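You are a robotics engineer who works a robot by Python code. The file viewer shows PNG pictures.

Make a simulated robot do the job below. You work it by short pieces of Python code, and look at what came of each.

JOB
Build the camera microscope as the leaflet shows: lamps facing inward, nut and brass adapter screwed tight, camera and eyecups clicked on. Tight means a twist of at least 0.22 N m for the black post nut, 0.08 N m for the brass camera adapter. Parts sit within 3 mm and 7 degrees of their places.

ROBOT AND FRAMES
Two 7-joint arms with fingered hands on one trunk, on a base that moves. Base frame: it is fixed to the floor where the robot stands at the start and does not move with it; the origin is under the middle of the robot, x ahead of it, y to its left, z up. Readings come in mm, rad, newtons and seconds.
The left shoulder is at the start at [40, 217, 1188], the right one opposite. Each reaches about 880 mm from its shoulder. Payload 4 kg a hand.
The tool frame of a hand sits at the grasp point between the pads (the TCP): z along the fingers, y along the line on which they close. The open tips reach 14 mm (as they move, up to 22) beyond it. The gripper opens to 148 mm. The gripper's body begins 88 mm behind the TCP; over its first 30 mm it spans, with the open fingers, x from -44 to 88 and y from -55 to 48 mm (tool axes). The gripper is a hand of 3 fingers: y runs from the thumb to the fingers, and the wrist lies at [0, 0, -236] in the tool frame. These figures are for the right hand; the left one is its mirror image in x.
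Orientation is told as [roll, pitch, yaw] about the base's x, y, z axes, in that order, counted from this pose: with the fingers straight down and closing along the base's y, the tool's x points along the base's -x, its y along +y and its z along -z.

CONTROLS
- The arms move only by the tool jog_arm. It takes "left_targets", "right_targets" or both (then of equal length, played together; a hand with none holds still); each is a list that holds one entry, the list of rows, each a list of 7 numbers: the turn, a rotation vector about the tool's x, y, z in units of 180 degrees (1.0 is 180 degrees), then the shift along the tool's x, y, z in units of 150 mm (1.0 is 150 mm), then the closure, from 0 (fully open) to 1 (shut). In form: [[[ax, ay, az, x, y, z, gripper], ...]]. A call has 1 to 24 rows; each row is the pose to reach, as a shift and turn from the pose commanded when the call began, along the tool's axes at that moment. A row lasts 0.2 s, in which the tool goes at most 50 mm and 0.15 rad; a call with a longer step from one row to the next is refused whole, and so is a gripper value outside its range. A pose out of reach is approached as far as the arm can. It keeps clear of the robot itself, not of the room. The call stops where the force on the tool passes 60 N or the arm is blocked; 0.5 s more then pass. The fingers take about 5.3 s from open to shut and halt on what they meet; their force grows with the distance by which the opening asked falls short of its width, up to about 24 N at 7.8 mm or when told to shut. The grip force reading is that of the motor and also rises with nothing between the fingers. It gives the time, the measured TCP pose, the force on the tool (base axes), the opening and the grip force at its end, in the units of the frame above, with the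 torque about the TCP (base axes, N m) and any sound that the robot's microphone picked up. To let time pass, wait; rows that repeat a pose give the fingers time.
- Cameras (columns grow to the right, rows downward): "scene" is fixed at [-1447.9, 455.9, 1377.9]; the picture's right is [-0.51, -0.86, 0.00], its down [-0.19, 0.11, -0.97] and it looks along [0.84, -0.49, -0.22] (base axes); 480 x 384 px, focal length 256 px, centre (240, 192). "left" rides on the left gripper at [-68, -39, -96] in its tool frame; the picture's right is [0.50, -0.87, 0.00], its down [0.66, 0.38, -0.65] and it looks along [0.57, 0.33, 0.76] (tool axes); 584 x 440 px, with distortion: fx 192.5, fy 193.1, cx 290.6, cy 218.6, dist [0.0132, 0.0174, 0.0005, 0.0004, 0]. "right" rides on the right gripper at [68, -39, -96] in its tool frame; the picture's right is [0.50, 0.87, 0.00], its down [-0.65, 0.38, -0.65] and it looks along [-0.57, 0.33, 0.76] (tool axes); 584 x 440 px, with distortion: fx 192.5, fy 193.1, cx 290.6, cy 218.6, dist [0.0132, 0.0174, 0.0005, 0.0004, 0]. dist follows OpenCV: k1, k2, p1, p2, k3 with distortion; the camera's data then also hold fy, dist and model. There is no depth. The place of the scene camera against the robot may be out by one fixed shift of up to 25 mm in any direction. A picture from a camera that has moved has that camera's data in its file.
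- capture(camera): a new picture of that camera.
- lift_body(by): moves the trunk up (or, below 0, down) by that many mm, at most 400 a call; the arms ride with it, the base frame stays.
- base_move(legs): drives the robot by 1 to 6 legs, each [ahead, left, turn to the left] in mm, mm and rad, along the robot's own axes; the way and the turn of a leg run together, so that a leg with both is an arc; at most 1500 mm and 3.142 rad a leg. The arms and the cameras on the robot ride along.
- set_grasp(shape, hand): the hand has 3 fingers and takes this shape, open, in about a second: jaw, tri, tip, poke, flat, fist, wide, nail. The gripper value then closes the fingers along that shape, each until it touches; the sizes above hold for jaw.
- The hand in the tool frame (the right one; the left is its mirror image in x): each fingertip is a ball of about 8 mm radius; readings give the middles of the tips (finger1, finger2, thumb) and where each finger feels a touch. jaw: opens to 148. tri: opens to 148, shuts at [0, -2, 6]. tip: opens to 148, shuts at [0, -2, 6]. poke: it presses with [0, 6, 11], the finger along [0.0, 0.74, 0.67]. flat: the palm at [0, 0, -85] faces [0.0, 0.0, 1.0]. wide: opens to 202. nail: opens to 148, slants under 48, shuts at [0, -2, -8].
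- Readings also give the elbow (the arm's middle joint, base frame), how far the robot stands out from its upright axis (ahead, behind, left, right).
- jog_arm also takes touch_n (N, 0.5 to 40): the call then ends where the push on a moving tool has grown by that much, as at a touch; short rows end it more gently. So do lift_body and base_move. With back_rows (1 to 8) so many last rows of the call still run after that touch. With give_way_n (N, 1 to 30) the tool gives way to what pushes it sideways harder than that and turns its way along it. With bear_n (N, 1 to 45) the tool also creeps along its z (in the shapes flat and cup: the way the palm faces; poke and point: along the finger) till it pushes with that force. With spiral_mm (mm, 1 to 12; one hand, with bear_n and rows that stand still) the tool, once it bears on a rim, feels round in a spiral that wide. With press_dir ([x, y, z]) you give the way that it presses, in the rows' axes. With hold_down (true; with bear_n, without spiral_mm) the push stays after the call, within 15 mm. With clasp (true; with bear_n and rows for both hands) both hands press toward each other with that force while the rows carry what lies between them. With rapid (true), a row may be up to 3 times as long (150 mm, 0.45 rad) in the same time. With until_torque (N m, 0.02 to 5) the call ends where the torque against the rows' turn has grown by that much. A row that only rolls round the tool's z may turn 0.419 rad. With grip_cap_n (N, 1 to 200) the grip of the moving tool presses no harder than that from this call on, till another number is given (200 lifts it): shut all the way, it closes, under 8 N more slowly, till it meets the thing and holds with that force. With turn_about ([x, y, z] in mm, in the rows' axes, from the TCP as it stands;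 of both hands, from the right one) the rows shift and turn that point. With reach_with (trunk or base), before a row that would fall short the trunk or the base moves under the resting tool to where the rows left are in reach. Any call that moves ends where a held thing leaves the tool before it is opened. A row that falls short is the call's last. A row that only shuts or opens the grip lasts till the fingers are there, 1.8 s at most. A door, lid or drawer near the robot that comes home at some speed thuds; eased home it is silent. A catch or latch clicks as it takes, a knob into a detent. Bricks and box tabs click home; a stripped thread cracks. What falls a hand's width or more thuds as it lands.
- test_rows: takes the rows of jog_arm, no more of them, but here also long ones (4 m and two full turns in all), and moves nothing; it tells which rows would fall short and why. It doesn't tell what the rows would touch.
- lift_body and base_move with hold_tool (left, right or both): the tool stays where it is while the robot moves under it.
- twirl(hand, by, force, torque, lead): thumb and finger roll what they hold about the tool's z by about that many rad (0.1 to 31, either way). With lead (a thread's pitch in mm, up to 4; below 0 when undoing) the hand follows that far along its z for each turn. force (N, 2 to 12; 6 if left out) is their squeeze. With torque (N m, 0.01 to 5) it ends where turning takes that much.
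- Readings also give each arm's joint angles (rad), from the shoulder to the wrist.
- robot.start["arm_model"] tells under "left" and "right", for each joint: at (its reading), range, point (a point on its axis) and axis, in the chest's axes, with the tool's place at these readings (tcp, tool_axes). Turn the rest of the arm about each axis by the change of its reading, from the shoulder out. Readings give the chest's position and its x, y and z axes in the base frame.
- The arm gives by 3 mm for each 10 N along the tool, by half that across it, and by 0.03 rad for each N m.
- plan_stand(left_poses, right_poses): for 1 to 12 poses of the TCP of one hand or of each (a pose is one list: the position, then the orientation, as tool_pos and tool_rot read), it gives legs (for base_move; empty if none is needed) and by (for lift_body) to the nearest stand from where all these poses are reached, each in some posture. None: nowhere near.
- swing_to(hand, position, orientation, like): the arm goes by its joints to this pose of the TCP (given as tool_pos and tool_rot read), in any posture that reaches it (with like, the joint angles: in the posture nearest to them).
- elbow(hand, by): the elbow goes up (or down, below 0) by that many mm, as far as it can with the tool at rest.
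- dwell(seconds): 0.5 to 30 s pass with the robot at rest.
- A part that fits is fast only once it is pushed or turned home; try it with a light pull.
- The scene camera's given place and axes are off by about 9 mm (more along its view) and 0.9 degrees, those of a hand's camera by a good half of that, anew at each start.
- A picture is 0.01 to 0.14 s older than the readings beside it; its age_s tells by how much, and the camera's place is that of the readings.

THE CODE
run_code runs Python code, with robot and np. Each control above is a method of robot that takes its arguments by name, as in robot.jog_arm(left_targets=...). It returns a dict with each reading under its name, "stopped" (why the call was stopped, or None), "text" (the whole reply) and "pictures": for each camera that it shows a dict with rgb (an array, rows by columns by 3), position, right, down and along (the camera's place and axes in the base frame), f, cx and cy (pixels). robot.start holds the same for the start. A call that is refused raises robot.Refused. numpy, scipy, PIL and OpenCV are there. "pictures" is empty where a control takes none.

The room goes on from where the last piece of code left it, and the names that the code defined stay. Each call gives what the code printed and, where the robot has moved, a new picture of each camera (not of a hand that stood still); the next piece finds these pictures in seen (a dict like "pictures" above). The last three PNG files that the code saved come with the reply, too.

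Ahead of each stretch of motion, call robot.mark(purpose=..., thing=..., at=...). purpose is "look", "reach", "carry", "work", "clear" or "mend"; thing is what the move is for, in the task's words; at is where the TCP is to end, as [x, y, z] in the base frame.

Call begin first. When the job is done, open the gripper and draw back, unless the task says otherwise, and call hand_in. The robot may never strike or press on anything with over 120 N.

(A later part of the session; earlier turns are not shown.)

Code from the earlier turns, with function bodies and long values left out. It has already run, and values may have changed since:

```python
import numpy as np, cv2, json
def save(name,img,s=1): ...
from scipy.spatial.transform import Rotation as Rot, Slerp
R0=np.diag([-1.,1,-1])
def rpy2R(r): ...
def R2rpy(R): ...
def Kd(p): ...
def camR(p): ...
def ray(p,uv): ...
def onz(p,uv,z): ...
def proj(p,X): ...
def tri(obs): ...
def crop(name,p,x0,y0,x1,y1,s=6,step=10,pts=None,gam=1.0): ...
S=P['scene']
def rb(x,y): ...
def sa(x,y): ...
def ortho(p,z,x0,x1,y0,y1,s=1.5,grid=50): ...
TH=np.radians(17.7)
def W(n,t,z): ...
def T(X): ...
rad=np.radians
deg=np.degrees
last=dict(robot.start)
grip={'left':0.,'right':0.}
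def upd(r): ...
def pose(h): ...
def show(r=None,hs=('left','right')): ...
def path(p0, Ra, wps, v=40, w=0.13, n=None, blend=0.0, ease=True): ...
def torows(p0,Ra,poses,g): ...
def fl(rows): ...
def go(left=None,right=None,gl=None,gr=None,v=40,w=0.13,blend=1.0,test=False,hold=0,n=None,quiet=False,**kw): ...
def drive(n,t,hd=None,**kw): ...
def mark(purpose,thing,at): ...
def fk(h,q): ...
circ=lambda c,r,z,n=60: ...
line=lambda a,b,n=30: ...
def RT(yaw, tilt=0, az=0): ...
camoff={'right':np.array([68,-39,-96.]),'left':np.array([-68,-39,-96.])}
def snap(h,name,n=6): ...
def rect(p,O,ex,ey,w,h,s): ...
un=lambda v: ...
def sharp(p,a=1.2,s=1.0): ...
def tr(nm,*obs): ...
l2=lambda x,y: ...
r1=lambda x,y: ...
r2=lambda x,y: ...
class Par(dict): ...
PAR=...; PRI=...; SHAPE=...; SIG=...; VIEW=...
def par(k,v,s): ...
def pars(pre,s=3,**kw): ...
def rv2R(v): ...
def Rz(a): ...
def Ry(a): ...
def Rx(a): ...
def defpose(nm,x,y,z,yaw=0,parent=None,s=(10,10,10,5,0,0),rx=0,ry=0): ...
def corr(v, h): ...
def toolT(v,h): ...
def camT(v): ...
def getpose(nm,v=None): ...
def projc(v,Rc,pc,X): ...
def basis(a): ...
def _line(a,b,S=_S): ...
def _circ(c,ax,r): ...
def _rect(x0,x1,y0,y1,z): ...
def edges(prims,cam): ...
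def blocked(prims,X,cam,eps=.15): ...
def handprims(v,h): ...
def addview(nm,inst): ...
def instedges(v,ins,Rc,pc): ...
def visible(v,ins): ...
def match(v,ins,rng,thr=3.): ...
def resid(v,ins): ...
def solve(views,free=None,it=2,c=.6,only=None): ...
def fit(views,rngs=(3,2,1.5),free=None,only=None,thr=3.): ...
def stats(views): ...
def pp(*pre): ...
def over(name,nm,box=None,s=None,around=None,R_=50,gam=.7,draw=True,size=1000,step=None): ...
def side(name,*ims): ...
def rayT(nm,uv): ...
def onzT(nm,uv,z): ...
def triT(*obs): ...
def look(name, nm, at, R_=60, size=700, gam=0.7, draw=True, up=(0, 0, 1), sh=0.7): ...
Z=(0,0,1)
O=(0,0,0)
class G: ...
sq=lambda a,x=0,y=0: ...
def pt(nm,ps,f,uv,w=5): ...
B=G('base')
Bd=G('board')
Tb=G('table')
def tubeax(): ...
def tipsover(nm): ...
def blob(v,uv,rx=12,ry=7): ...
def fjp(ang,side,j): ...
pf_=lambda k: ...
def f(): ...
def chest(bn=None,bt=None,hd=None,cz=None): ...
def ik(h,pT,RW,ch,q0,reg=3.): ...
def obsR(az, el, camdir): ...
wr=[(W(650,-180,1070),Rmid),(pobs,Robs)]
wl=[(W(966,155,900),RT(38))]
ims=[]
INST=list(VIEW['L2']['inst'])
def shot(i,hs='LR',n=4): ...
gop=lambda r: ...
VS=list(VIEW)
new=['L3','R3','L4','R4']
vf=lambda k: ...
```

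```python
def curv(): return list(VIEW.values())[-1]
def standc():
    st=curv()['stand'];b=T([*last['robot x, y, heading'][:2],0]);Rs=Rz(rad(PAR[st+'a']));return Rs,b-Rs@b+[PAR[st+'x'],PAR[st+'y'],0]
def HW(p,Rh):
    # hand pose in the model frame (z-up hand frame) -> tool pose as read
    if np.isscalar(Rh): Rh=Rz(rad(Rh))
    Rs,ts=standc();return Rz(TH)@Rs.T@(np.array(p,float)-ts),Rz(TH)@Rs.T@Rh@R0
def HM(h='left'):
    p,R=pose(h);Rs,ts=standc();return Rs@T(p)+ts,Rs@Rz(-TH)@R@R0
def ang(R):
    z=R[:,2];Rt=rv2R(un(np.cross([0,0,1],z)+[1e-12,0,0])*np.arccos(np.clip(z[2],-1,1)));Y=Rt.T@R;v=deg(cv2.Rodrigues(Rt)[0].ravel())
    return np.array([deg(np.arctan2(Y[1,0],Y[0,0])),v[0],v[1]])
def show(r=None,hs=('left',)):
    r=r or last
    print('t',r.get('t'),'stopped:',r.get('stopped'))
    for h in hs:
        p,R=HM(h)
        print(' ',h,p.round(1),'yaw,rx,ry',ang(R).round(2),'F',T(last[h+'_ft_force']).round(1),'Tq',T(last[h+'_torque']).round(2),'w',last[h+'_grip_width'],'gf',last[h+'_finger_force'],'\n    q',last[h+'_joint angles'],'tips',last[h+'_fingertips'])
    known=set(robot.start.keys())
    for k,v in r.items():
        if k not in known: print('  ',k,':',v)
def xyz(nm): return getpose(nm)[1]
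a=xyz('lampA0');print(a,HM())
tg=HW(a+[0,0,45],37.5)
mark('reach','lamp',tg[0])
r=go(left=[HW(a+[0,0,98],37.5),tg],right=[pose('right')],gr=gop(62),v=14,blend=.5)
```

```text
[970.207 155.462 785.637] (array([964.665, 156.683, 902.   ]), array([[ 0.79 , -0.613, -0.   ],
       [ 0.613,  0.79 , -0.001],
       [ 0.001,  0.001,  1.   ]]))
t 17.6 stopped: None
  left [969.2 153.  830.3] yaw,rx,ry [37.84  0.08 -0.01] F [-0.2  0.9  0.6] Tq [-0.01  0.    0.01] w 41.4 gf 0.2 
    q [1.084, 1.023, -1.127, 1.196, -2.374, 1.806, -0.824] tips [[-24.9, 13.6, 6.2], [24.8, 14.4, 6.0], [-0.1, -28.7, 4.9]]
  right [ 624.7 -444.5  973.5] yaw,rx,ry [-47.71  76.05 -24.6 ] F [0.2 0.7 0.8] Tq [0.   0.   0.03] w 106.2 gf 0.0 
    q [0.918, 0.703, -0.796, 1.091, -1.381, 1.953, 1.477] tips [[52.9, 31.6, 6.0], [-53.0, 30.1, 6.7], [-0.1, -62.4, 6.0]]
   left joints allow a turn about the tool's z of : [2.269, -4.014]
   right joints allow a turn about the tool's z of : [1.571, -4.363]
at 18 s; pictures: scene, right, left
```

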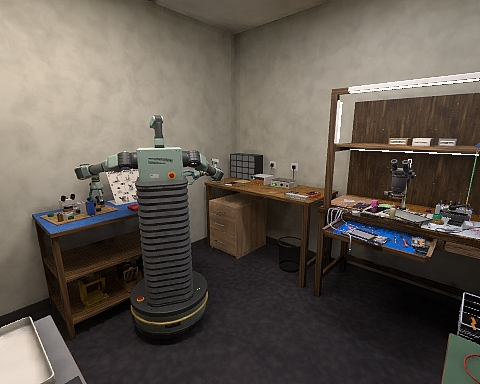

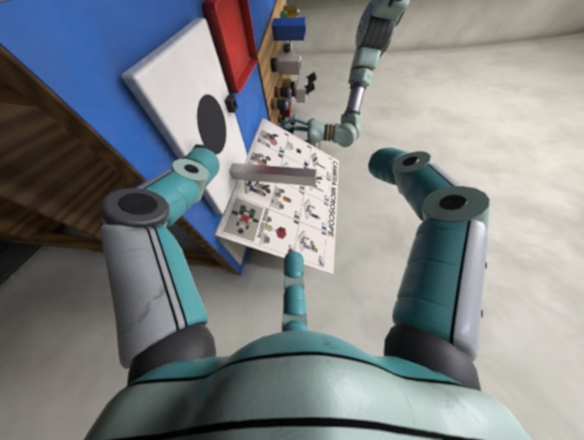

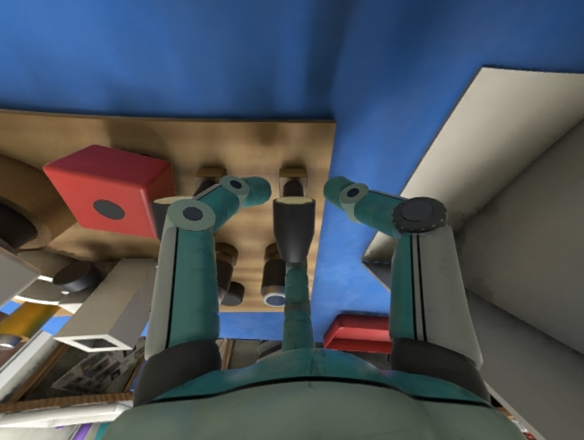

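```python
pars('lamp',3,hm=17,hr1=12)
def f():
    g=G('lamp');ax=(np.cos(rad(g.ta)),0,-np.sin(rad(g.ta)));c=(g.bx,0,g.bz)
    return [('cyls',O,Z,g.r,g.z0,g.z1),('circ',(0,0,g.z0),Z,g.r),('cone',c,ax,g.hr,g.hr1,0,g.hm),('cylt',c,ax,g.hr1,g.hm,g.hl)]+[('ocyl',c,ax,g.hr+(g.hr1-g.hr)*k,g.hm*k,g.hl) for k in(0,.3,.6,.9)]+[('ocyl',c,ax,g.hr1+.4,g.hm-.5,g.hm+.5)]
SHAPE['lamp']=f
for k in SIG:
    if k[1]=='[' and k[-2]=='t': SIG[k]=.45
src=open('vis.py').read().replace("par(k+'t%d'%i,0,.3)","par(k+'t%d'%i,0,.45)");open('vis.py','w').write(src);exec(src)
def rel(nm,ps,h='left'):
    v=VIEW[nm];Rh,th=getpose(h,v);R,t=getpose(ps,v);return Rh.T@R,Rh.T@(t-th)
new=shot(5);fit(new,(3,2),free=vf);VS=list(VIEW);fit(VS,(1.5,1.5))
pp('leftcam.','st','base:','lampA0:','lamp.');stats(new)
R,t=getpose('left',VIEW['L5']);print(t,ang(R),rel('L5','lampA0')[1])
over('a.png','L5',(140,110,380,310),5)
```

```text
leftcam. t0=-4.07(0.13) r0=-0.36(0.04) t1=-2.25(0.29) r1=-0.09(0.04) t2=-4.86(0.29) r2=0.28(0.04)
st R0.x=-0.01(0.48) R0.y=-0.02(0.66) R0.a=-0.00(0.05) L3.x=0.35(0.32) L3.y=-0.39(0.47) L3.a=0.07(0.03)
base: x=701.51(0.33) y=-240.10(0.33) z=798.24(0.27) yaw=-0.61(0.04)
lampA0: x=970.09(0.28) y=155.47(0.30) yaw=7.44(0.19)
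lamp. r=7.70(0.05) z0=14.71(0.16) z1=60.00(3.00) bx=-10.57(0.11) bz=71.77(0.14) ta=25.34(0.26) hr=7.93(0.08) hl=33.87(0.12) ha=10.70(0.04) hz=13.84(0.14) hr1=11.83(0.04) hm=15.63(0.41)
L5 [ 0.46  0.71 -0.02  0.03 -0.1  -0.1 ] table 0.21, board 0.21, nut0 0.15, epA0 0.36, cam0 0.35, cupA0 1.23, brass0 0.25, arm0 0.26, head0 0.39, lampA0 0.38, lampB0 0.51, lampA0 0.53, lampB0 0.29
R5 [ 0.19 -0.4   0.53 -0.09  0.03 -0.08] table 0.43, board 0.22, leaf 0.18, base 0.27, nut0 0.46, epA0 0.29, epB0 0.35, cam0 0.36, cupA0 0.50, brass0 0.63, blue0 0.26, arm0 0.30, head0 0.48, lampA0 0.49, lampB0 0.70, lampA0 0.25, lampB0 0.29
[969.818 153.901 830.278] [37.731  0.115 -0.109] [  1.05    1.054 -44.767]
at 18 s; pictures: a.png
```

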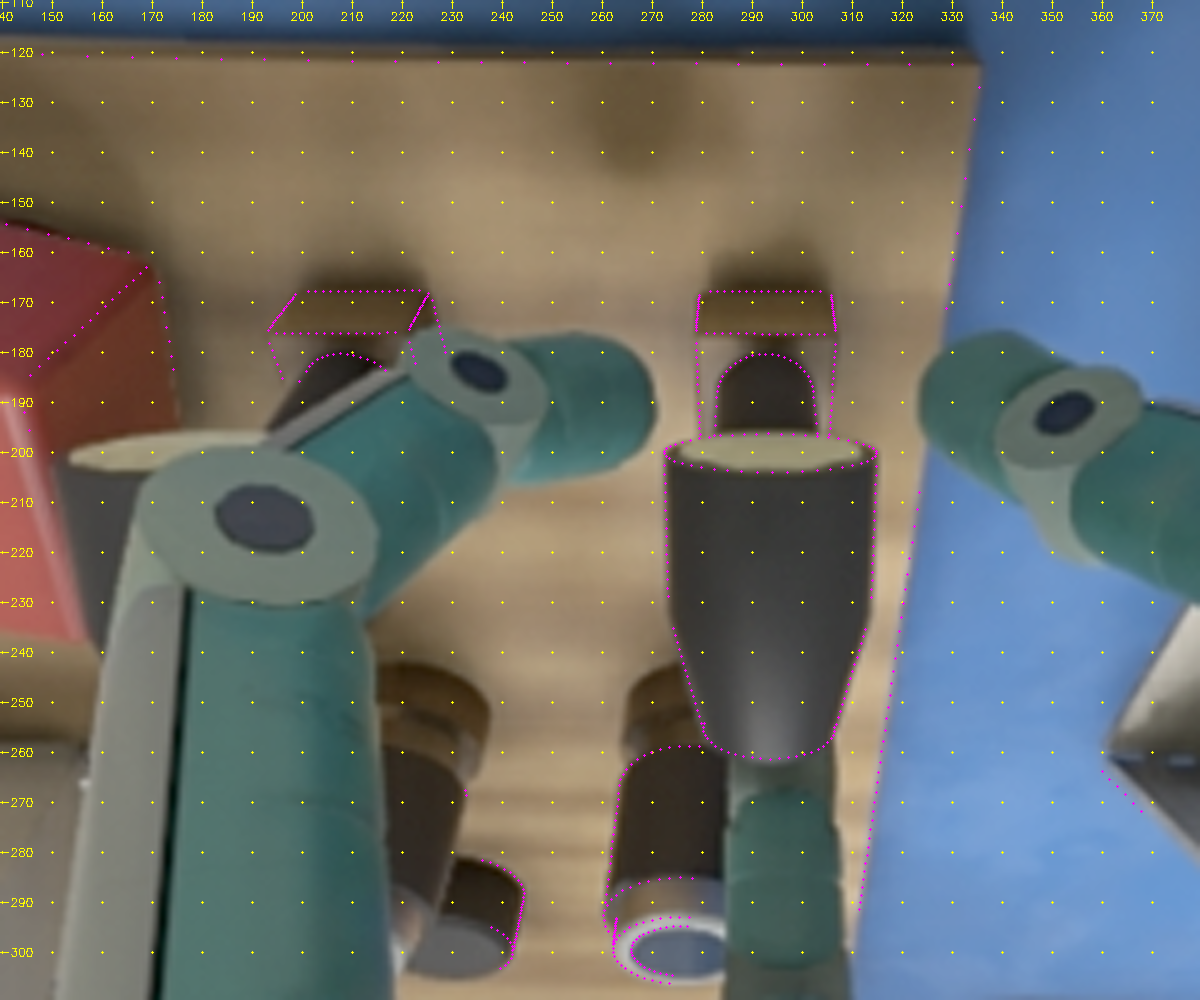

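```python
def nudge(d=(0,0,0),rot=(0,0,0),g=None,n=1,hold=0,h='left',quiet=False,**kw):
    # shift d (mm) and turn rot (deg), bench axes, from the commanded pose
    p,R=pose(h)
    if g is not None: grip[h]=g
    ps=[(p+W(*d)*k/n,rv2R(W(*rad(rot))*k/n)@R) for k in range(1,n+1)];ps+=[ps[-1]]*hold
    r=upd(robot.jog_arm(**{h+'_targets':fl(torows(p,R,ps,grip[h]))},**kw))
    if not quiet: show(r,(h,))
    return r
r=nudge((.3,1.6,0),g=1,hold=6,grip_cap_n=20)
```

```text
t 19.6 stopped: None
  left [970.5 156.4 832.3] yaw,rx,ry [37.83  0.08 -0.01] F [ 0.4  0.4 -0.1] Tq [ 0.03 -0.02  0.03] w 11.8 gf 13.8 
    q [1.084, 1.025, -1.127, 1.192, -2.372, 1.803, -0.827] tips [[-9.6, 6.0, 6.0], [11.6, 7.3, 5.0], [-0.7, -13.4, 4.7]]
   left_mean force : [0.31, 0.22, 0.25]
   left_touch : [[-6.8, 4.1, 6.2], [8.1, 4.5, 5.5], [0.6, -8.2, 5.4]]
   right_mean force : [0.16, 0.24, -0.05]
   left joints allow a turn about the tool's z of : [2.269, -4.014]
at 20 s; pictures: scene, left
```

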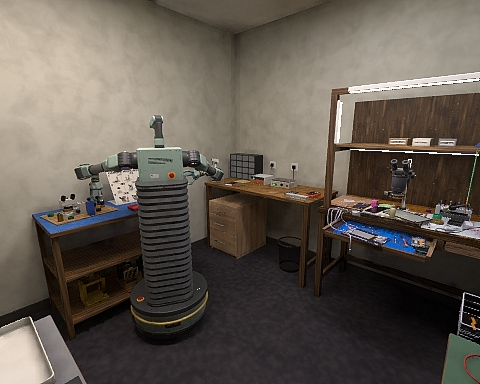

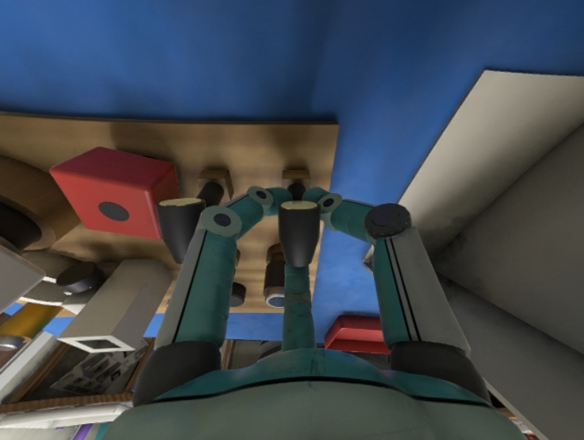

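```python
def setpose(nm,R,t,parent,s):
    a=ang(R);defpose(nm,*t,a[0],parent,s,a[1],a[2])
def take(shape,old,new,nm,s=(3,3,1,3,3,3)):
    R,t=rel(nm,old);setpose(new,R,t,'left',s);INST[INST.index((shape,old))]=(shape,new)
def rehold(shape,old,new,s=(2,2,.7,2,3,3)):
    R,t=getpose(old);setpose(new,R,t,'left',s);INST[INST.index((shape,old))]=(shape,new)
def local(new,*ps,rngs=(3,2,1.5),extra=()):
    ks=[VIEW[n]['key'][h] for n in new for h in('left','right')]
    fit(new,rngs,free=lambda k:any(k.startswith(x) for x in ks) or k.split(':')[0] in ps or any(k.startswith(e) for e in extra));stats(new)
    R,t=getpose('left',VIEW[new[0]]);print('hand',t.round(2),ang(R).round(2))
    for p in ps:
        R,t=getpose(p,VIEW[new[0]]);print(p,'world',t.round(2),ang(R).round(2));pp(p+':')
    pp(*extra)
take('lamp','lampA0','lampAh','L5');PAR['lampAh:x']=PAR['lampAh:y']=0;PAR['lampAh:z']=PRI['lampAh:z']=-46
new=shot(6,'L');local(new,'lampAh',rngs=(6,4,3,2,1.5))
over('a.png','L6',(220,150,380,290),6)
Rb,tb=getpose('base');sockR=tb+Rb@[0,-B.sy,0];sockL=tb+Rb@[0,B.sy,0];print(sockR,sockL)
```

```text
L6 [ 0.06  0.42  0.19  0.06 -0.09 -0.07] table 0.22, board 0.17, nut0 0.13, epA0 0.28, cam0 0.39, cupA0 0.69, brass0 0.41, arm0 0.25, head0 0.27, lampAh 0.23, lampB0 0.43, lampA0 0.33, lampB0 0.27
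hand [970.55 156.82 832.49] [37.76  0.14 -0.1 ]
lampAh world [969.4  157.17 787.72] [6.2  2.14 0.54]
lampAh: x=-0.83(0.49) y=0.95(1.07) z=-44.77(0.21) yaw=-31.57(0.54) rx=1.98(0.89) ry=-0.72(0.42)
[ 700.743 -311.928  798.245] [ 702.267 -168.268  798.245]
at 20 s; pictures: a.png
```

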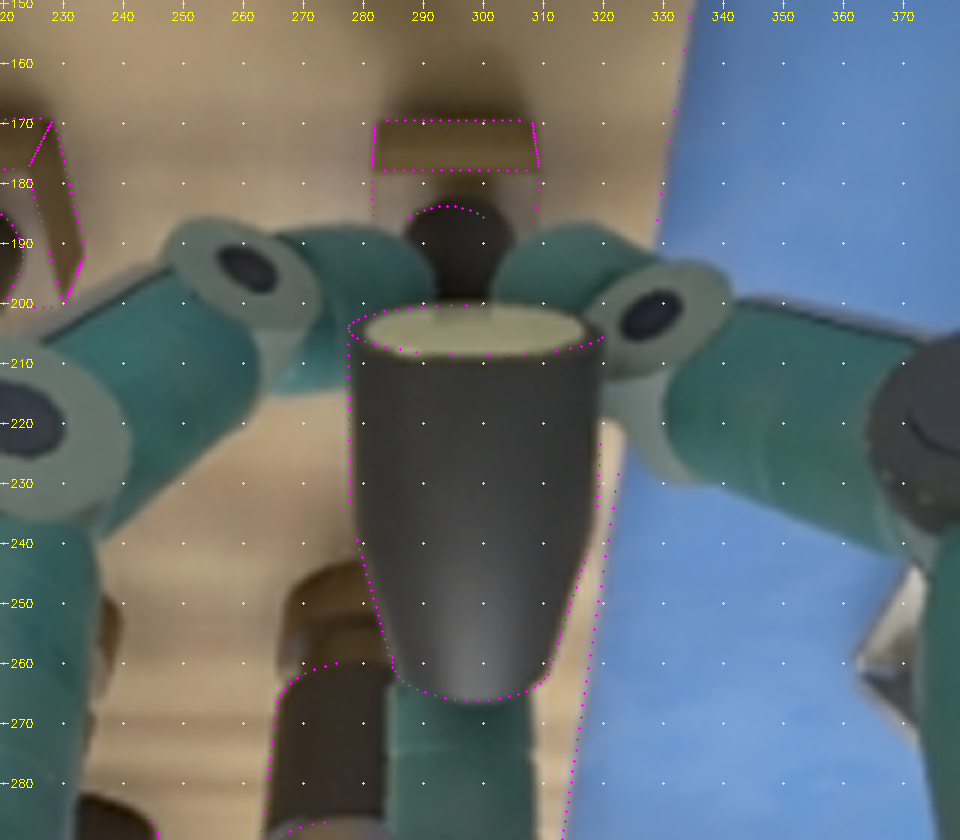

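```python
src=open('vis.py').read().replace("""for a_,b_,rr in((b,k,15),(k,tp,11.5)):
            l=np.linalg.norm(b_-a_);pr.append(('ocyl',a_,b_-a_,rr,-5,l+8))""","""for a_,b_,rr,e in((b,k,14.5,10),(k,tp,12.5,-14),(k,tp,9.5,3),(k,tp,7,8)):
            l=np.linalg.norm(b_-a_);pr.append(('ocyl',a_,b_-a_,rr,-5,l+e))""");open('vis.py','w').write(src);exec(src)
def handfor(held,p,R):
    if np.isscalar(R): R=Rz(rad(R))
    Ro,to=getpose(held);Rh=R@Ro.T;return np.array(p)-Rh@to,Rh
def run(wps,h='left',g=None,hold=2,test=False,quiet=False,blend=1.0,w=.12,**kw):
    # wps: (p, hand orientation, mm per row[, closure]); model frame; one flowing call
    p0,Ra=pose(h);ps=[p0];Rs=[Ra];s=[0];gs=[]
    if g is not None and not test: grip[h]=g
    gg=grip[h]
    for x in wps:
        p,R=HW(x[0],x[1]);s.append(s[-1]+max(np.linalg.norm(p-ps[-1])/x[2],Rot.from_matrix(Rs[-1].T@R).magnitude()/w,1e-3));ps.append(p);Rs.append(R)
        gg=x[3] if len(x)>3 else gg;gs.append(gg)
    s=np.array(s);ps=np.array(ps);L=s[-1];N=int(np.ceil(L+(1 if L>1.5 else 0)));wt=np.ones(N)
    if N>=3: wt[0]=wt[-1]=.5
    u=np.minimum(np.cumsum(wt)/wt.sum()*L,L);sl=Slerp(s,Rot.from_matrix(Rs));f=lambda x:np.array([np.interp(x,s,ps[:,k]) for k in range(3)])
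    PS=[(np.mean([f(x+e) for e in np.linspace(-1,1,7)*min(blend,x,L-x)],0),sl(x).as_matrix()) for x in u];GS=[gs[min(np.searchsorted(s,x)-1,len(gs)-1)] for x in u]
    PS+=[PS[-1]]*hold;GS+=[GS[-1]]*hold;N+=hold;ref=(p0,Ra)
    if test:
        idx=np.unique(np.linspace(0,N-1,min(N,24)).round().astype(int))
        r=robot.test_rows(**{h+'_targets':fl(torows(*ref,[PS[i] for i in idx],grip[h]))});print(N,'rows:',r['text'].split('\n')[0] if r['text'].startswith('every row') else r['text']);return r['text'].startswith('every row')
    k=int(np.ceil(N/24));m=int(np.ceil(N/k))
    for i in range(0,N,m):
        r=upd(robot.jog_arm(**{h+'_targets':fl(torows(*ref,PS[i:i+m],GS[i:i+m]))},**kw));ref=PS[min(i+m,N)-1];grip[h]=GS[min(i+m,N)-1]
        if r['stopped']: break
    if not quiet: show(r,(h,))
    return r
up=lambda z:np.array([0,0,z],float)
p,R=HM();yawR=PAR['base:yaw']+90+31
wp=[(p+up(25),R,10),(p+[-15,0,85],R,35),((780,50,930),65,45),((695,-200,905),105,45),(sockR+up(85),yawR,40),(sockR+up(68),yawR,15)]
if run(wp,test=True):
    mark('carry','lamp',HW(*wp[-1][:2])[0]);r=run(wp)
```

```text
22 rows: every row is in reach
t 24.9 stopped: None
  left [ 701.1 -310.5  866.7] yaw,rx,ry [120.51  -0.02  -0.08] F [ 1.   0.3 -0.5] Tq [-0.04 -0.02  0.  ] w 10.5 gf 14.3 
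    q [1.312, 0.113, -1.429, 1.388, -2.508, 1.991, 1.646] tips [[-9.8, 6.0, 6.1], [11.6, 7.3, 5.0], [0.1, -13.0, 6.1]]
   left_mean force : [0.23, -0.38, -0.56]
   left_touch : [[-5.6, 4.1, 6.0], [7.7, 4.4, 5.0], [0.0, -7.9, 6.6]]
   right_mean force : [0.17, 0.01, 0.28]
   left joints allow a turn about the tool's z of : [4.887, -1.571]
at 25 s; pictures: scene, left
```

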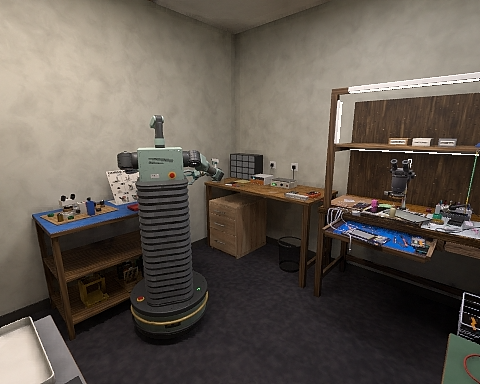

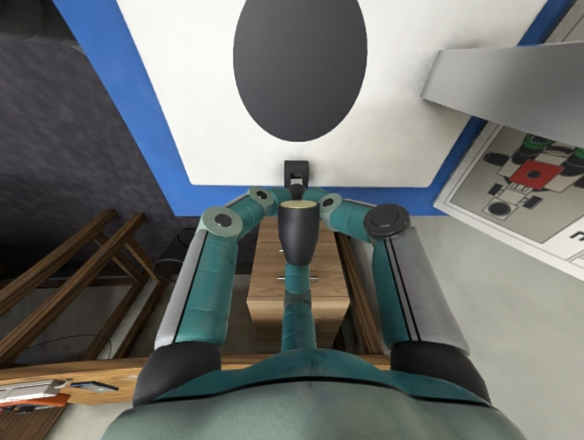

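```python
rehold('lamp','lampAh','lampAh2');
for k in('x','y','rx','ry'): PAR['lampAh2:'+k]=PRI['lampAh2:'+k]=0
new=shot(7);local(new,'lampAh2')
side('a.png',over(None,'L7',(265,150,330,270),8,gam=.45),over(None,'L7',(265,150,330,270),8,gam=.45,draw=False))
side('b.png',look(None,'R7',sockR+up(45),55,gam=.5),look(None,'R7',sockR+up(45),55,draw=False,gam=.5))
Rl,tl=getpose('leaf')
look('c.png','L7',tl+Rl@[48,-355,0],70,900,draw=False,up=Rl[:,0])
```

```text
L7 [-1.37  1.47  1.72  0.05 -0.04  0.26] table 0.43, leaf 0.07, base 0.32, lampAh2 0.25
R7 [ 0.6  -0.99  1.09 -0.08  0.05 -0.23] table 0.54, board 0.19, leaf 0.21, base 0.24, nut0 0.56, epA0 0.39, epB0 0.38, cam0 0.53, cupA0 0.57, brass0 0.58, blue0 0.27, arm0 0.35, head0 0.47, lampAh2 0.47, lampB0 0.42, lampB0 0.44
hand [ 699.71 -309.06  868.42] [120.77   0.03  -0.12]
lampAh2 world [ 700.18 -312.01  822.51] [91.14 -0.54 -0.94]
lampAh2: x=-2.74(0.27) y=1.21(0.32) z=-45.91(0.18) yaw=-29.62(0.39) rx=-0.41(0.28) ry=0.91(0.22)
at 25 s; pictures: a.png, b.png, c.png
```

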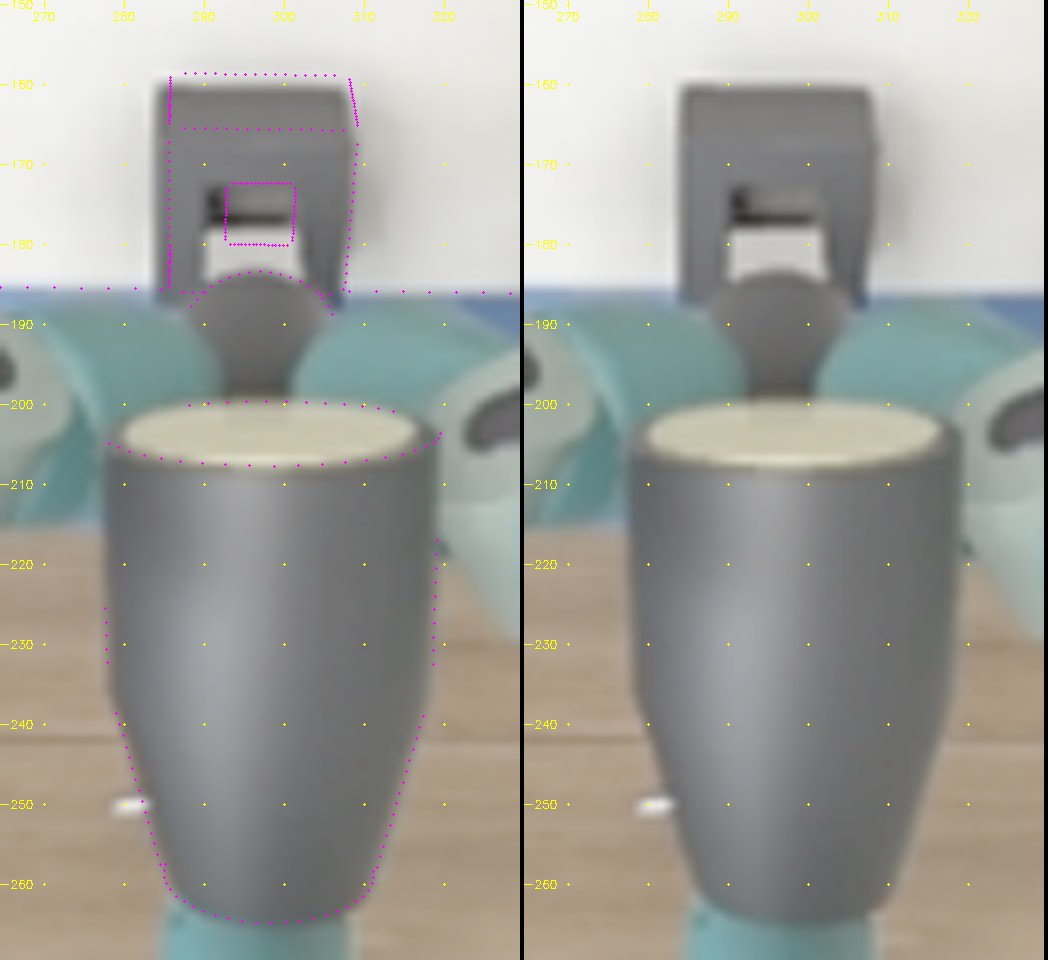

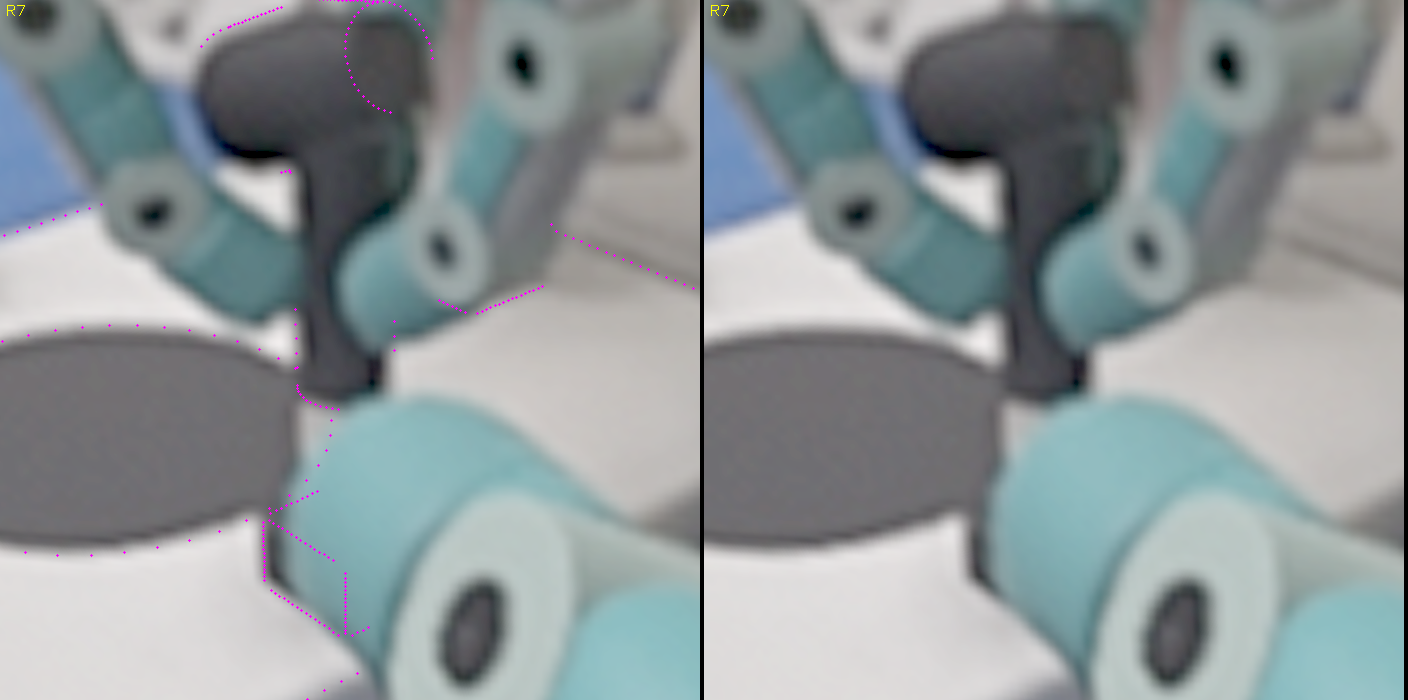

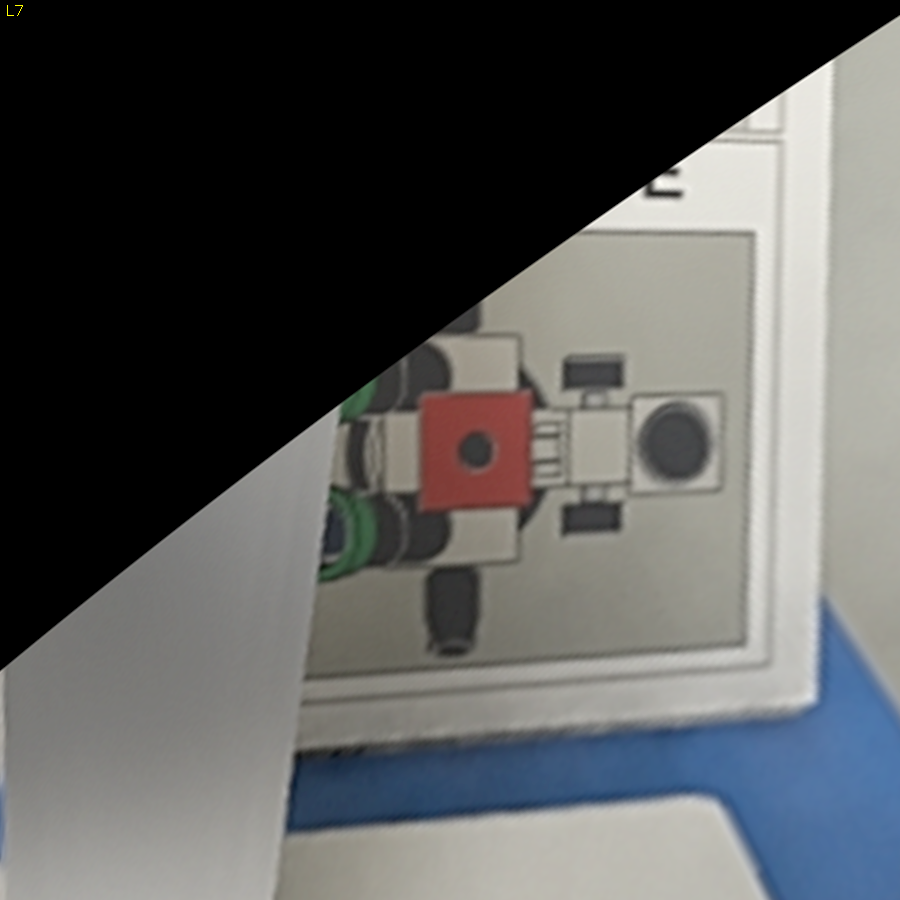

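```python
src=open('vis.py').read()
src=src.replace("def edges(prims,cam):\n    E=[]","def edges(prims,cam):\n    E=[];bad=set()")
src=src.replace("        elif k=='cone':","""        elif k=='rbox':
            lo=np.array(q[1:7:2],float);hi=np.array(q[2:7:2],float);ro=q[7];I3=np.eye(3)
            for a_ in range(3):
                i,j=(a_+1)%3,(a_+2)%3
                for si in(-1,1):
                    for sj in(-1,1):
                        c=lo.copy();c[i]=(hi[i]-ro) if si>0 else lo[i]+ro;c[j]=(hi[j]-ro) if sj>0 else lo[j]+ro
                        du,dw=(cam[i]-c[i])*si,(cam[j]-c[j])*sj;ph=np.arctan2(dw,du);al=np.arccos(min(abs(ro)/np.hypot(du,dw),1))
                        th=ph+al if du>dw else ph-al
                        if (du>ro)==(dw>ro) or(len(q)>8 and a_!=2 and(si if i==2 else sj)<0): bad.add(len(E))
                        o=c+ro*(np.cos(th)*si*I3[i]+np.sin(th)*sj*I3[j]);L=hi[a_]-lo[a_]
                        E.append(_line(o+I3[a_]*ro,o+I3[a_]*(L-ro),_SL if L>120 else _S))
        elif k=='cone':""")
src=src.replace("np.full(len(e[0]),i) for i,e","np.full(len(e[0]),-1 if i in bad else i) for i,e")
src=src.replace("if q[0] in('box','boxt','obox'):\n            lo=np.array(q[1::2])+eps;hi=np.array(q[2::2])-eps","if q[0] in('box','boxt','obox','rbox'):\n            e=eps+(abs(q[7])*.45 if q[0]=='rbox' else 0);lo=np.array(q[1:7:2])+e;hi=np.array(q[2:7:2])-e")
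src=src.replace("    for m in v['mask']:","""    ok&=I>=0
    if 'teal' not in v:
        hsv=cv2.cvtColor(v['rgb'],cv2.COLOR_RGB2HSV);m=((hsv[...,0]>79)&(hsv[...,0]<97)&(hsv[...,1]>70)&(hsv[...,2]>20)).astype(np.uint8)
        v['teal']=cv2.dilate(cv2.morphologyEx(m,cv2.MORPH_OPEN,np.ones((3,3))),cv2.getStructuringElement(cv2.MORPH_ELLIPSE,(7,7)))
    ok&=v['teal'][np.clip(uv[:,1].round(),0,439).astype(int),np.clip(uv[:,0].round(),0,583).astype(int)]==0
    for m in v['mask']:""")
src=src.replace("v['M'][ins]=(idx[good]","w=w*WT.get(ins[0],1)\n    v['M'][ins]=(idx[good]")
WT={'table':.5,'board':.7}
open('vis.py','w').write(src);exec(src)
pars('base',2,ro=3,th=22,hole=5.4,sa=10.7,sro=(.8,.5),pro=(.8,.5));pars('lamp',1,pg=5,pz=1.5);pars('table',2,ro=2);pars('board',1,ro=1);pars('cam',1,ro=2.5);pars('head',2,ro=3.5)
def f():
    g=G('base');return [('rbox',g.x0,g.x1,-g.hw,g.hw,-21.5,0,g.ro,1),('circ',(0,0,.3),Z,g.rd),('rbox',*sq(g.sa,0,g.sy),-.3,g.sh,g.sro),('rbox',*sq(g.sa,0,-g.sy),-.3,g.sh,g.sro),('rect',*sq(g.hole,0,g.sy),g.sh),('rect',*sq(g.hole,0,-g.sy),g.sh),('rbox',*sq(g.pa,g.px),0,g.ph,g.pro,1),('cylt',(g.px,0,0),Z,g.sr,g.ph,g.st)]
SHAPE['base']=f
SHAPE['table']=lambda:[('rbox',0,Tb.d,Tb.y0,Tb.y1,-8,0,Tb.ro,1)]
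SHAPE['board']=lambda:[('rbox',0,Bd.d,0,Bd.w,PAR['table:z']-PAR['board:z'],0,Bd.ro)]
SHAPE['cam']=lambda:(lambda g:[('rbox',-g.a,g.a,-g.b,g.b,g.z0,g.h,g.ro),('circ',(0,0,g.h+.2),Z,g.rd)])(G('cam'))
def f():
    g=G('head');ax=tubeax()
    return [('rbox',g.x0,g.x1,-g.hw,g.hw,g.z0,g.z1,g.ro),('cyl',(g.px,0,0),Z,g.pr,g.z1,g.pz)]+[q for s in(1,-1) for q in[('cylt',(g.tx,s*g.ty,g.tz),ax,g.tr,-36,0),('circ',(g.tx,s*g.ty,g.tz),ax,g.ti)]]
SHAPE['head']=f
_l=SHAPE['lamp'];SHAPE['lamp']=lambda _l=_l:_l()+[('box',*sq(PAR['lamp.pg']),PAR['lamp.pz'],PAR['lamp.z0']+1)]
for v in VIEW.values(): v['pts']=[q for q in v['pts'] if q[1] in('left','right')];v['M']={}
for k in('x','y','rx','ry'): PAR['lampAh2:'+k]=0
VS=list(VIEW);fit(VS,(3,2,1.5,1.5))
pp('leftcam.','rightcam.','st','base:','base.','board:','board.','table:','table.','lamp.','lampAh2:');stats(VS)
R,t=getpose('lampAh2',VIEW['L7']);print(t,ang(R));Rb,tb=getpose('base');sockR=tb+Rb@[0,-B.sy,0];sockL=tb+Rb@[0,B.sy,0];print(sockR,sockL)
side('a.png',over(None,'L7',(265,150,330,270),8,gam=.45),look(None,'R7',sockR+up(45),55,gam=.5));over('b.png','L7',(100,0,584,280),3)
```

```text
leftcam. t0=-4.02(0.12) r0=-0.36(0.03) t1=-2.34(0.26) r1=-0.16(0.04) t2=-5.40(0.24) r2=0.27(0.04)
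rightcam. t0=-3.07(0.12) r0=0.34(0.04) t1=3.21(0.27) r1=-0.03(0.04) t2=-8.25(0.26) r2=0.28(0.04)
st R0.x=0.28(0.51) R0.y=-0.21(0.71) R0.a=0.01(0.05) L3.x=0.30(0.31) L3.y=-0.52(0.46) L3.a=0.10(0.03)
base: x=701.63(0.33) y=-240.31(0.31) z=799.43(0.24) yaw=-0.84(0.04)
base. x0=-104.32(0.16) x1=134.48(0.22) hw=89.65(0.17) rd=44.58(0.06) sy=71.68(0.12) sa=10.81(0.10) sh=13.59(0.23) hole=5.02(0.17) px=99.87(0.13) pa=12.07(0.05) ph=177.49(0.24) sr=3.92(0.06) st=186.10(0.24) ro=3.26(0.37) th=22.00(0.00) sro=1.76(0.31) pro=0.25(0.17)
board: x=721.89(0.31) y=93.57(0.28) z=787.21(0.29) yaw=7.36(0.04)
board. d=299.51(0.26) w=418.97(0.37) ro=1.50(0.30)
table: x=548.81(0.38) z=778.57(0.32) yaw=-0.00(0.04)
table. y0=-486.22(0.54) y1=471.47(0.60) d=544.41(0.63) ro=2.02(0.66)
lamp. r=7.72(0.04) z0=13.79(0.16) z1=59.99(3.00) bx=-10.69(0.10) bz=70.96(0.13) ta=25.80(0.18) hr=7.89(0.07) hl=34.04(0.10) ha=10.77(0.04) hz=13.59(0.14) hr1=11.76(0.04) hm=15.51(0.30) pg=4.81(0.21) pz=-0.88(0.61)
lampAh2: x=-1.20(0.34) y=1.20(0.29) z=-44.80(0.32) yaw=-29.89(0.35) rx=-0.28(0.23) ry=-0.08(0.23)
R1 [ 0.04  0.23 -0.41 -0.07  0.03 -0.12] table 0.26, board 0.40, leaf 0.08, base 0.26, nut0 0.37, epA0 0.59, epB0 0.58, cam0 0.31, cupB0 0.20, blue0 0.27, arm0 0.34, head0 0.33, lampA0 0.38, lampB0 0.37, lampA0 0.55, lampB0 0.33
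L1 [-0.38 -0.31  0.52 -0.05  0.08 -0.03] table 0.14, board 0.07, cupA0 0.11, brass0 0.31, blue0 0.15, arm0 0.09
R0 [ 0.21  0.17 -0.38 -0.01 -0.   -0.01] table 0.24, board 0.65, leaf 0.15, base 0.31, nut0 0.40, epA0 0.20, epB0 0.35, cam0 0.32, blue0 0.17, arm0 0.12, lampA0 0.37, lampB0 0.36, lampA0 0.65, lampB0 0.58
L0 [-0.18 -0.19  0.16 -0.03  0.04 -0.02] table 0.15, board 0.09, cupA0 0.28, brass0 0.29, blue0 0.10, arm0 0.12
R2 [ 0.65  0.41 -0.62  0.04  0.11 -0.03] table 0.19, board 0.13, leaf 0.06, base 0.22, epA0 0.53, cam0 0.18, lampA0 0.22, lampB0 0.28, lampA0 0.30, lampB0 0.34
L2 [-0.44 -0.26  0.04  0.01 -0.06  0.09] table 0.12, board 0.14, nut0 0.44, epA0 0.17, epB0 0.16, cam0 0.24, cupA0 0.38, brass0 0.18, blue0 0.11, arm0 0.15, head0 0.20, lampA0 0.16, lampB0 0.22, lampA0 0.25, lampB0 0.37
L3 [-0.2  -0.09 -0.36  0.07 -0.04 -0.04] table 0.10, board 0.12, nut0 0.43, epA0 0.16, epB0 0.19, cam0 0.25, cupA0 0.40, cupB0 0.55, brass0 0.18, blue0 0.12, arm0 0.13, head0 0.22, lampA0 0.13, lampB0 0.24, lampA0 0.28, lampB0 0.33
R3 [-0.15 -0.57 -0.66  0.03  0.03 -0.04] table 0.49, board 0.14, leaf 0.08, base 0.21, epA0 0.54, cam0 0.16, lampA0 0.22, lampB0 0.28, lampA0 0.32, lampB0 0.31
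L4 [-0.19  0.24 -0.27 -0.04 -0.02  0.05] table 0.29, board 0.30, leaf 0.27, base 0.37, nut0 0.39, epA0 0.29, epB0 0.30, cam0 0.16, cupA0 0.31, brass0 0.31, arm0 0.25, head0 0.22, lampA0 0.20, lampB0 0.33, lampA0 0.23, lampB0 0.22
R4 [ 0.09 -0.64  0.2  -0.02 -0.06  0.  ] table 0.27, board 0.18, leaf 0.20, base 0.26, nut0 0.44, epA0 0.33, epB0 0.36, cam0 0.90, cupA0 0.38, brass0 0.60, blue0 0.20, arm0 0.37, head0 0.49, lampA0 0.52, lampB0 0.47, lampA0 0.28, lampB0 0.26
L5 [ 0.25  0.56  0.05  0.02 -0.06 -0.09] table 0.16, board 0.14, nut0 0.15, epA0 0.33, epB0 0.18, cam0 0.12, cupA0 0.94, brass0 0.26, arm0 0.23, head0 0.34, lampA0 0.29, lampB0 0.34, lampA0 0.44, lampB0 0.31
R5 [ 0.28 -0.62  0.26 -0.03 -0.06  0.01] table 0.30, board 0.21, leaf 0.17, base 0.29, nut0 0.36, epA0 0.30, epB0 0.32, cam0 0.72, cupA0 0.36, brass0 0.65, blue0 0.19, arm0 0.36, head0 0.49, lampA0 0.51, lampB0 0.63, lampA0 0.29, lampB0 0.26
L6 [-0.08  0.38  0.27  0.01 -0.03 -0.03] table 0.25, board 0.21, nut0 0.20, epA0 0.29, cam0 0.14, cupA0 0.79, brass0 0.33, arm0 0.23, head0 0.28, lampAh 0.20, lampB0 0.23, lampA0 0.29, lampB0 0.20
L7 [-0.47  1.48  0.56 -0.05 -0.06 -0.01] table 0.23, leaf 0.08, base 0.14, lampAh2 0.25
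R7 [ 0.49 -0.78  0.61 -0.03 -0.07 -0.16] table 0.36, board 0.20, leaf 0.21, base 0.25, nut0 0.46, epA0 0.40, epB0 0.39, cam0 0.90, cupA0 0.40, brass0 0.59, blue0 0.21, arm0 0.37, head0 0.47, lampAh2 0.38, lampB0 0.44, lampB0 0.42
[ 700.424 -310.621  822.459] [90.643  0.145 -0.337]
[ 700.579 -311.984  799.429] [ 702.691 -168.642  799.429]
at 25 s; pictures: a.png, b.png
```

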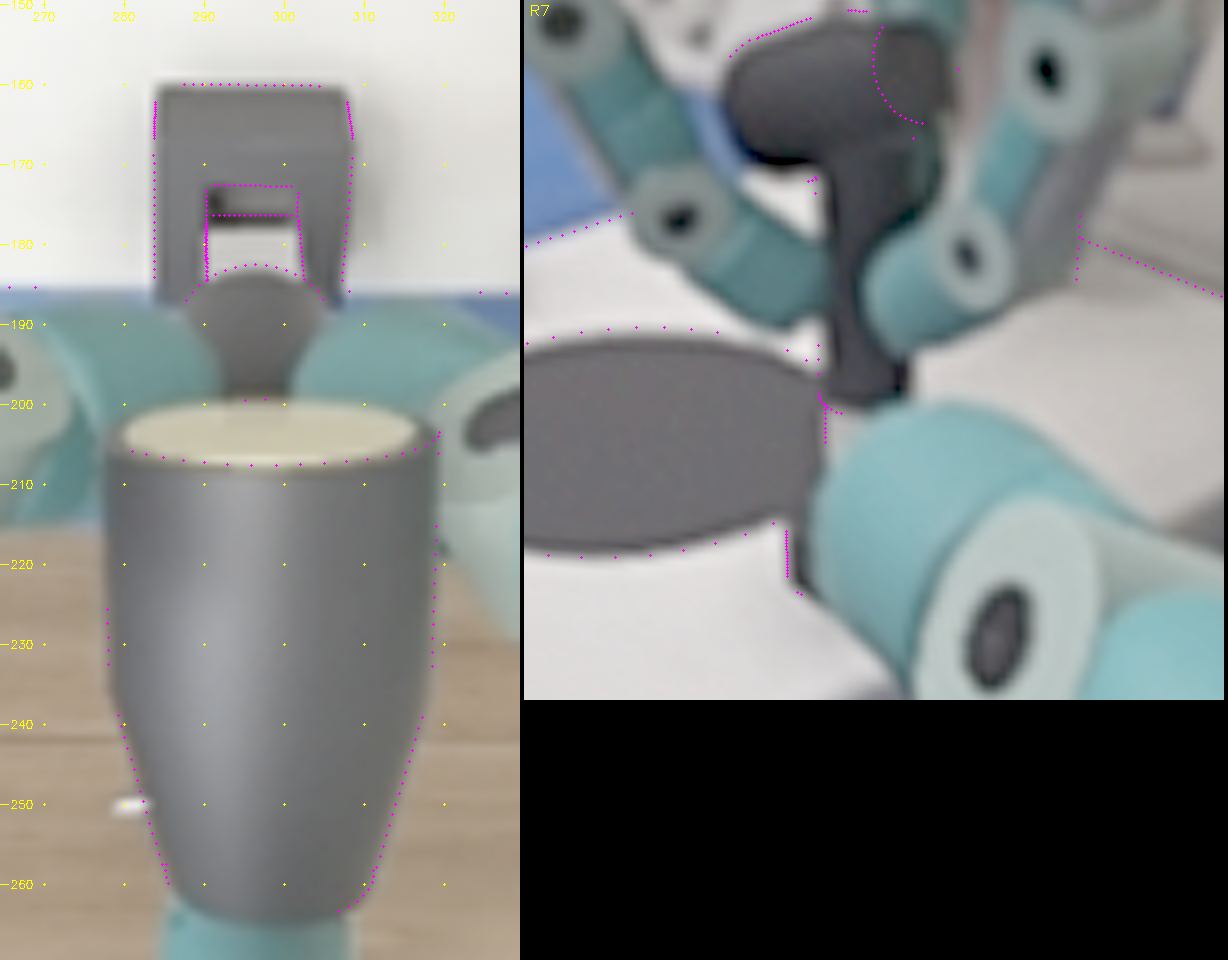

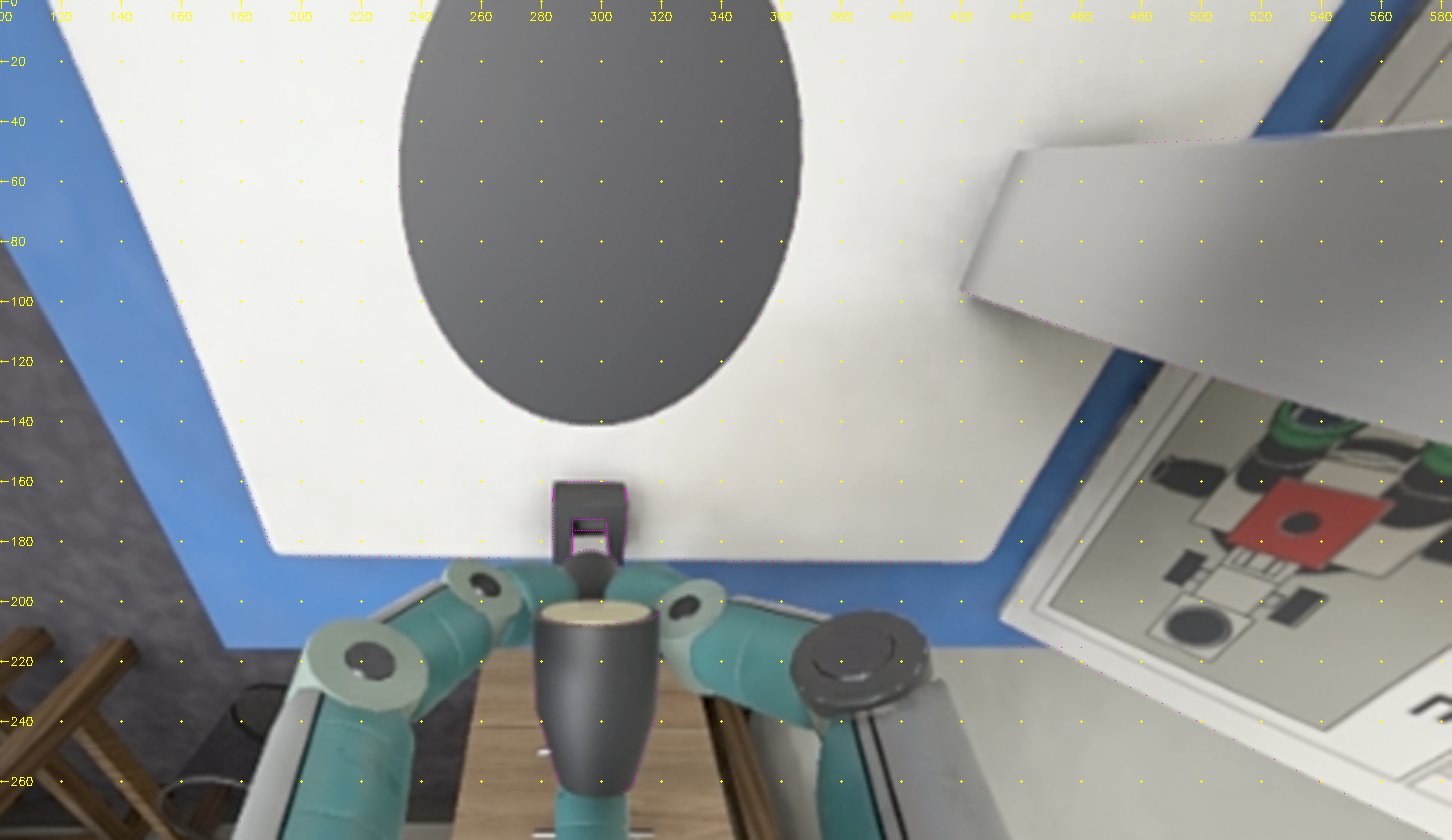

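```python
src=open('vis.py').read()
src=src.replace("v['f32']=v['rgb'].astype(np.float32)","v['f32']=((v['rgb']/255.)**2.2).astype(np.float32)")
src=src.replace("g=np.linalg.norm(prof[:,4:]-prof[:,:-4],axis=2)/1.73;","mu=np.maximum(prof[:,np.abs(s)<=2.5].mean(1),.002);g=np.linalg.norm((prof[:,4:]-prof[:,:-4])*(116*mu**-.545)[:,None],axis=2)/1.73;")
open('vis.py','w').write(src);exec(src)
for v in VIEW.values(): v['f32']=((v['rgb']/255.)**2.2).astype(np.float32)
pars('lamp',1,pz=2)
fit(VS,(2,1.5,1.5))
pp('leftcam.','rightcam.','st','base:','base.','board:','lamp.','lampAh2:','blue.','arm.');stats(VS[-6:])
R,t=getpose('lampAh2',VIEW['L7']);print(t,ang(R));Rb,tb=getpose('base');sockR=tb+Rb@[0,-B.sy,0];sockL=tb+Rb@[0,B.sy,0];print(sockR,sockL)
```

```text
leftcam. t0=-3.89(0.12) r0=-0.35(0.03) t1=-2.17(0.26) r1=-0.21(0.04) t2=-5.53(0.24) r2=0.27(0.04)
rightcam. t0=-3.11(0.12) r0=0.38(0.04) t1=3.38(0.27) r1=-0.01(0.04) t2=-8.32(0.26) r2=0.35(0.03)
st R0.x=0.38(0.51) R0.y=-0.49(0.70) R0.a=0.05(0.05) L3.x=0.18(0.31) L3.y=-0.45(0.46) L3.a=0.09(0.03)
base: x=701.40(0.33) y=-240.02(0.31) z=799.02(0.24) yaw=-0.80(0.04)
base. x0=-104.33(0.16) x1=133.90(0.21) hw=89.11(0.16) rd=44.93(0.05) sy=71.70(0.12) sa=11.06(0.09) sh=14.05(0.21) hole=5.20(0.17) px=99.76(0.13) pa=11.99(0.05) ph=177.91(0.23) sr=3.94(0.06) st=186.54(0.24) ro=2.99(0.36) th=22.00(0.00) sro=1.07(0.29) pro=-0.00(0.17)
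board: x=721.77(0.31) y=93.92(0.28) z=786.84(0.29) yaw=7.31(0.04)
lamp. r=8.00(0.04) z0=14.03(0.15) z1=60.00(3.00) bx=-10.78(0.09) bz=71.62(0.13) ta=26.20(0.18) hr=7.99(0.06) hl=34.26(0.10) ha=10.85(0.04) hz=13.96(0.14) hr1=11.96(0.03) hm=16.01(0.29) pg=4.66(0.21) pz=1.47(0.53)
lampAh2: x=-1.77(0.29) y=1.70(0.28) z=-44.93(0.32) yaw=-30.02(0.41) rx=0.10(0.22) ry=0.28(0.20)
blue. a=17.72(0.04) h=99.91(0.20) hole=12.86(0.05)
arm. a=20.75(0.07) b=20.73(0.07) h=79.91(0.10) hole=12.77(0.08) rx=-100.02(0.15) ro=36.75(0.06) ri=28.45(0.06) rz=24.92(0.11) rz0=-0.21(0.16)
R4 [ 0.04 -0.62  0.26 -0.03 -0.02 -0.  ] table 0.22, board 0.13, leaf 0.12, base 0.16, nut0 0.33, epA0 0.37, epB0 0.29, cam0 0.80, cupA0 0.20, brass0 0.61, blue0 0.14, arm0 0.23, head0 0.45, lampA0 0.37, lampB0 0.19, lampA0 0.32, lampB0 0.24
L5 [ 0.26  0.52  0.02 -0.   -0.06 -0.09] table 0.21, board 0.18, leaf 0.32, nut0 0.12, epA0 0.26, epB0 0.25, cam0 0.13, cupA0 0.71, brass0 0.20, arm0 0.22, head0 0.22, lampA0 0.23, lampB0 0.26, lampA0 0.49, lampB0 0.41
R5 [ 0.18 -0.56  0.26 -0.04 -0.01  0.  ] table 0.27, board 0.14, leaf 0.12, base 0.17, nut0 0.33, epA0 0.41, epB0 0.29, cam0 0.65, cupA0 0.23, brass0 0.64, blue0 0.15, arm0 0.26, head0 0.42, lampA0 0.49, lampB0 0.73, lampA0 0.35, lampB0 0.27
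L6 [-0.01  0.33  0.27 -0.01 -0.02 -0.02] table 0.17, board 0.20, nut0 0.15, epA0 0.30, cam0 0.14, cupA0 0.62, brass0 0.27, arm0 0.19, head0 0.19, lampAh 0.19, lampB0 0.28, lampA0 0.30, lampB0 0.29
L7 [-0.44  1.85  0.06  0.01  0.03  0.01] table 0.10, leaf 0.06, base 0.11, lampAh2 0.23
R7 [ 0.5  -0.9   0.67 -0.03 -0.01 -0.17] table 0.21, board 0.13, leaf 0.15, base 0.15, nut0 0.31, epA0 0.33, epB0 0.33, cam0 0.53, cupA0 0.24, brass0 0.62, blue0 0.13, arm0 0.24, head0 0.41, lampAh2 0.26, lampB0 0.27, lampB0 0.23
[ 700.066 -310.958  821.831] [90.527 -0.304 -0.1  ]
[ 700.405 -311.721  799.02 ] [ 702.404 -168.325  799.02 ]
at 25 s; pictures: none, as the robot has not moved
```

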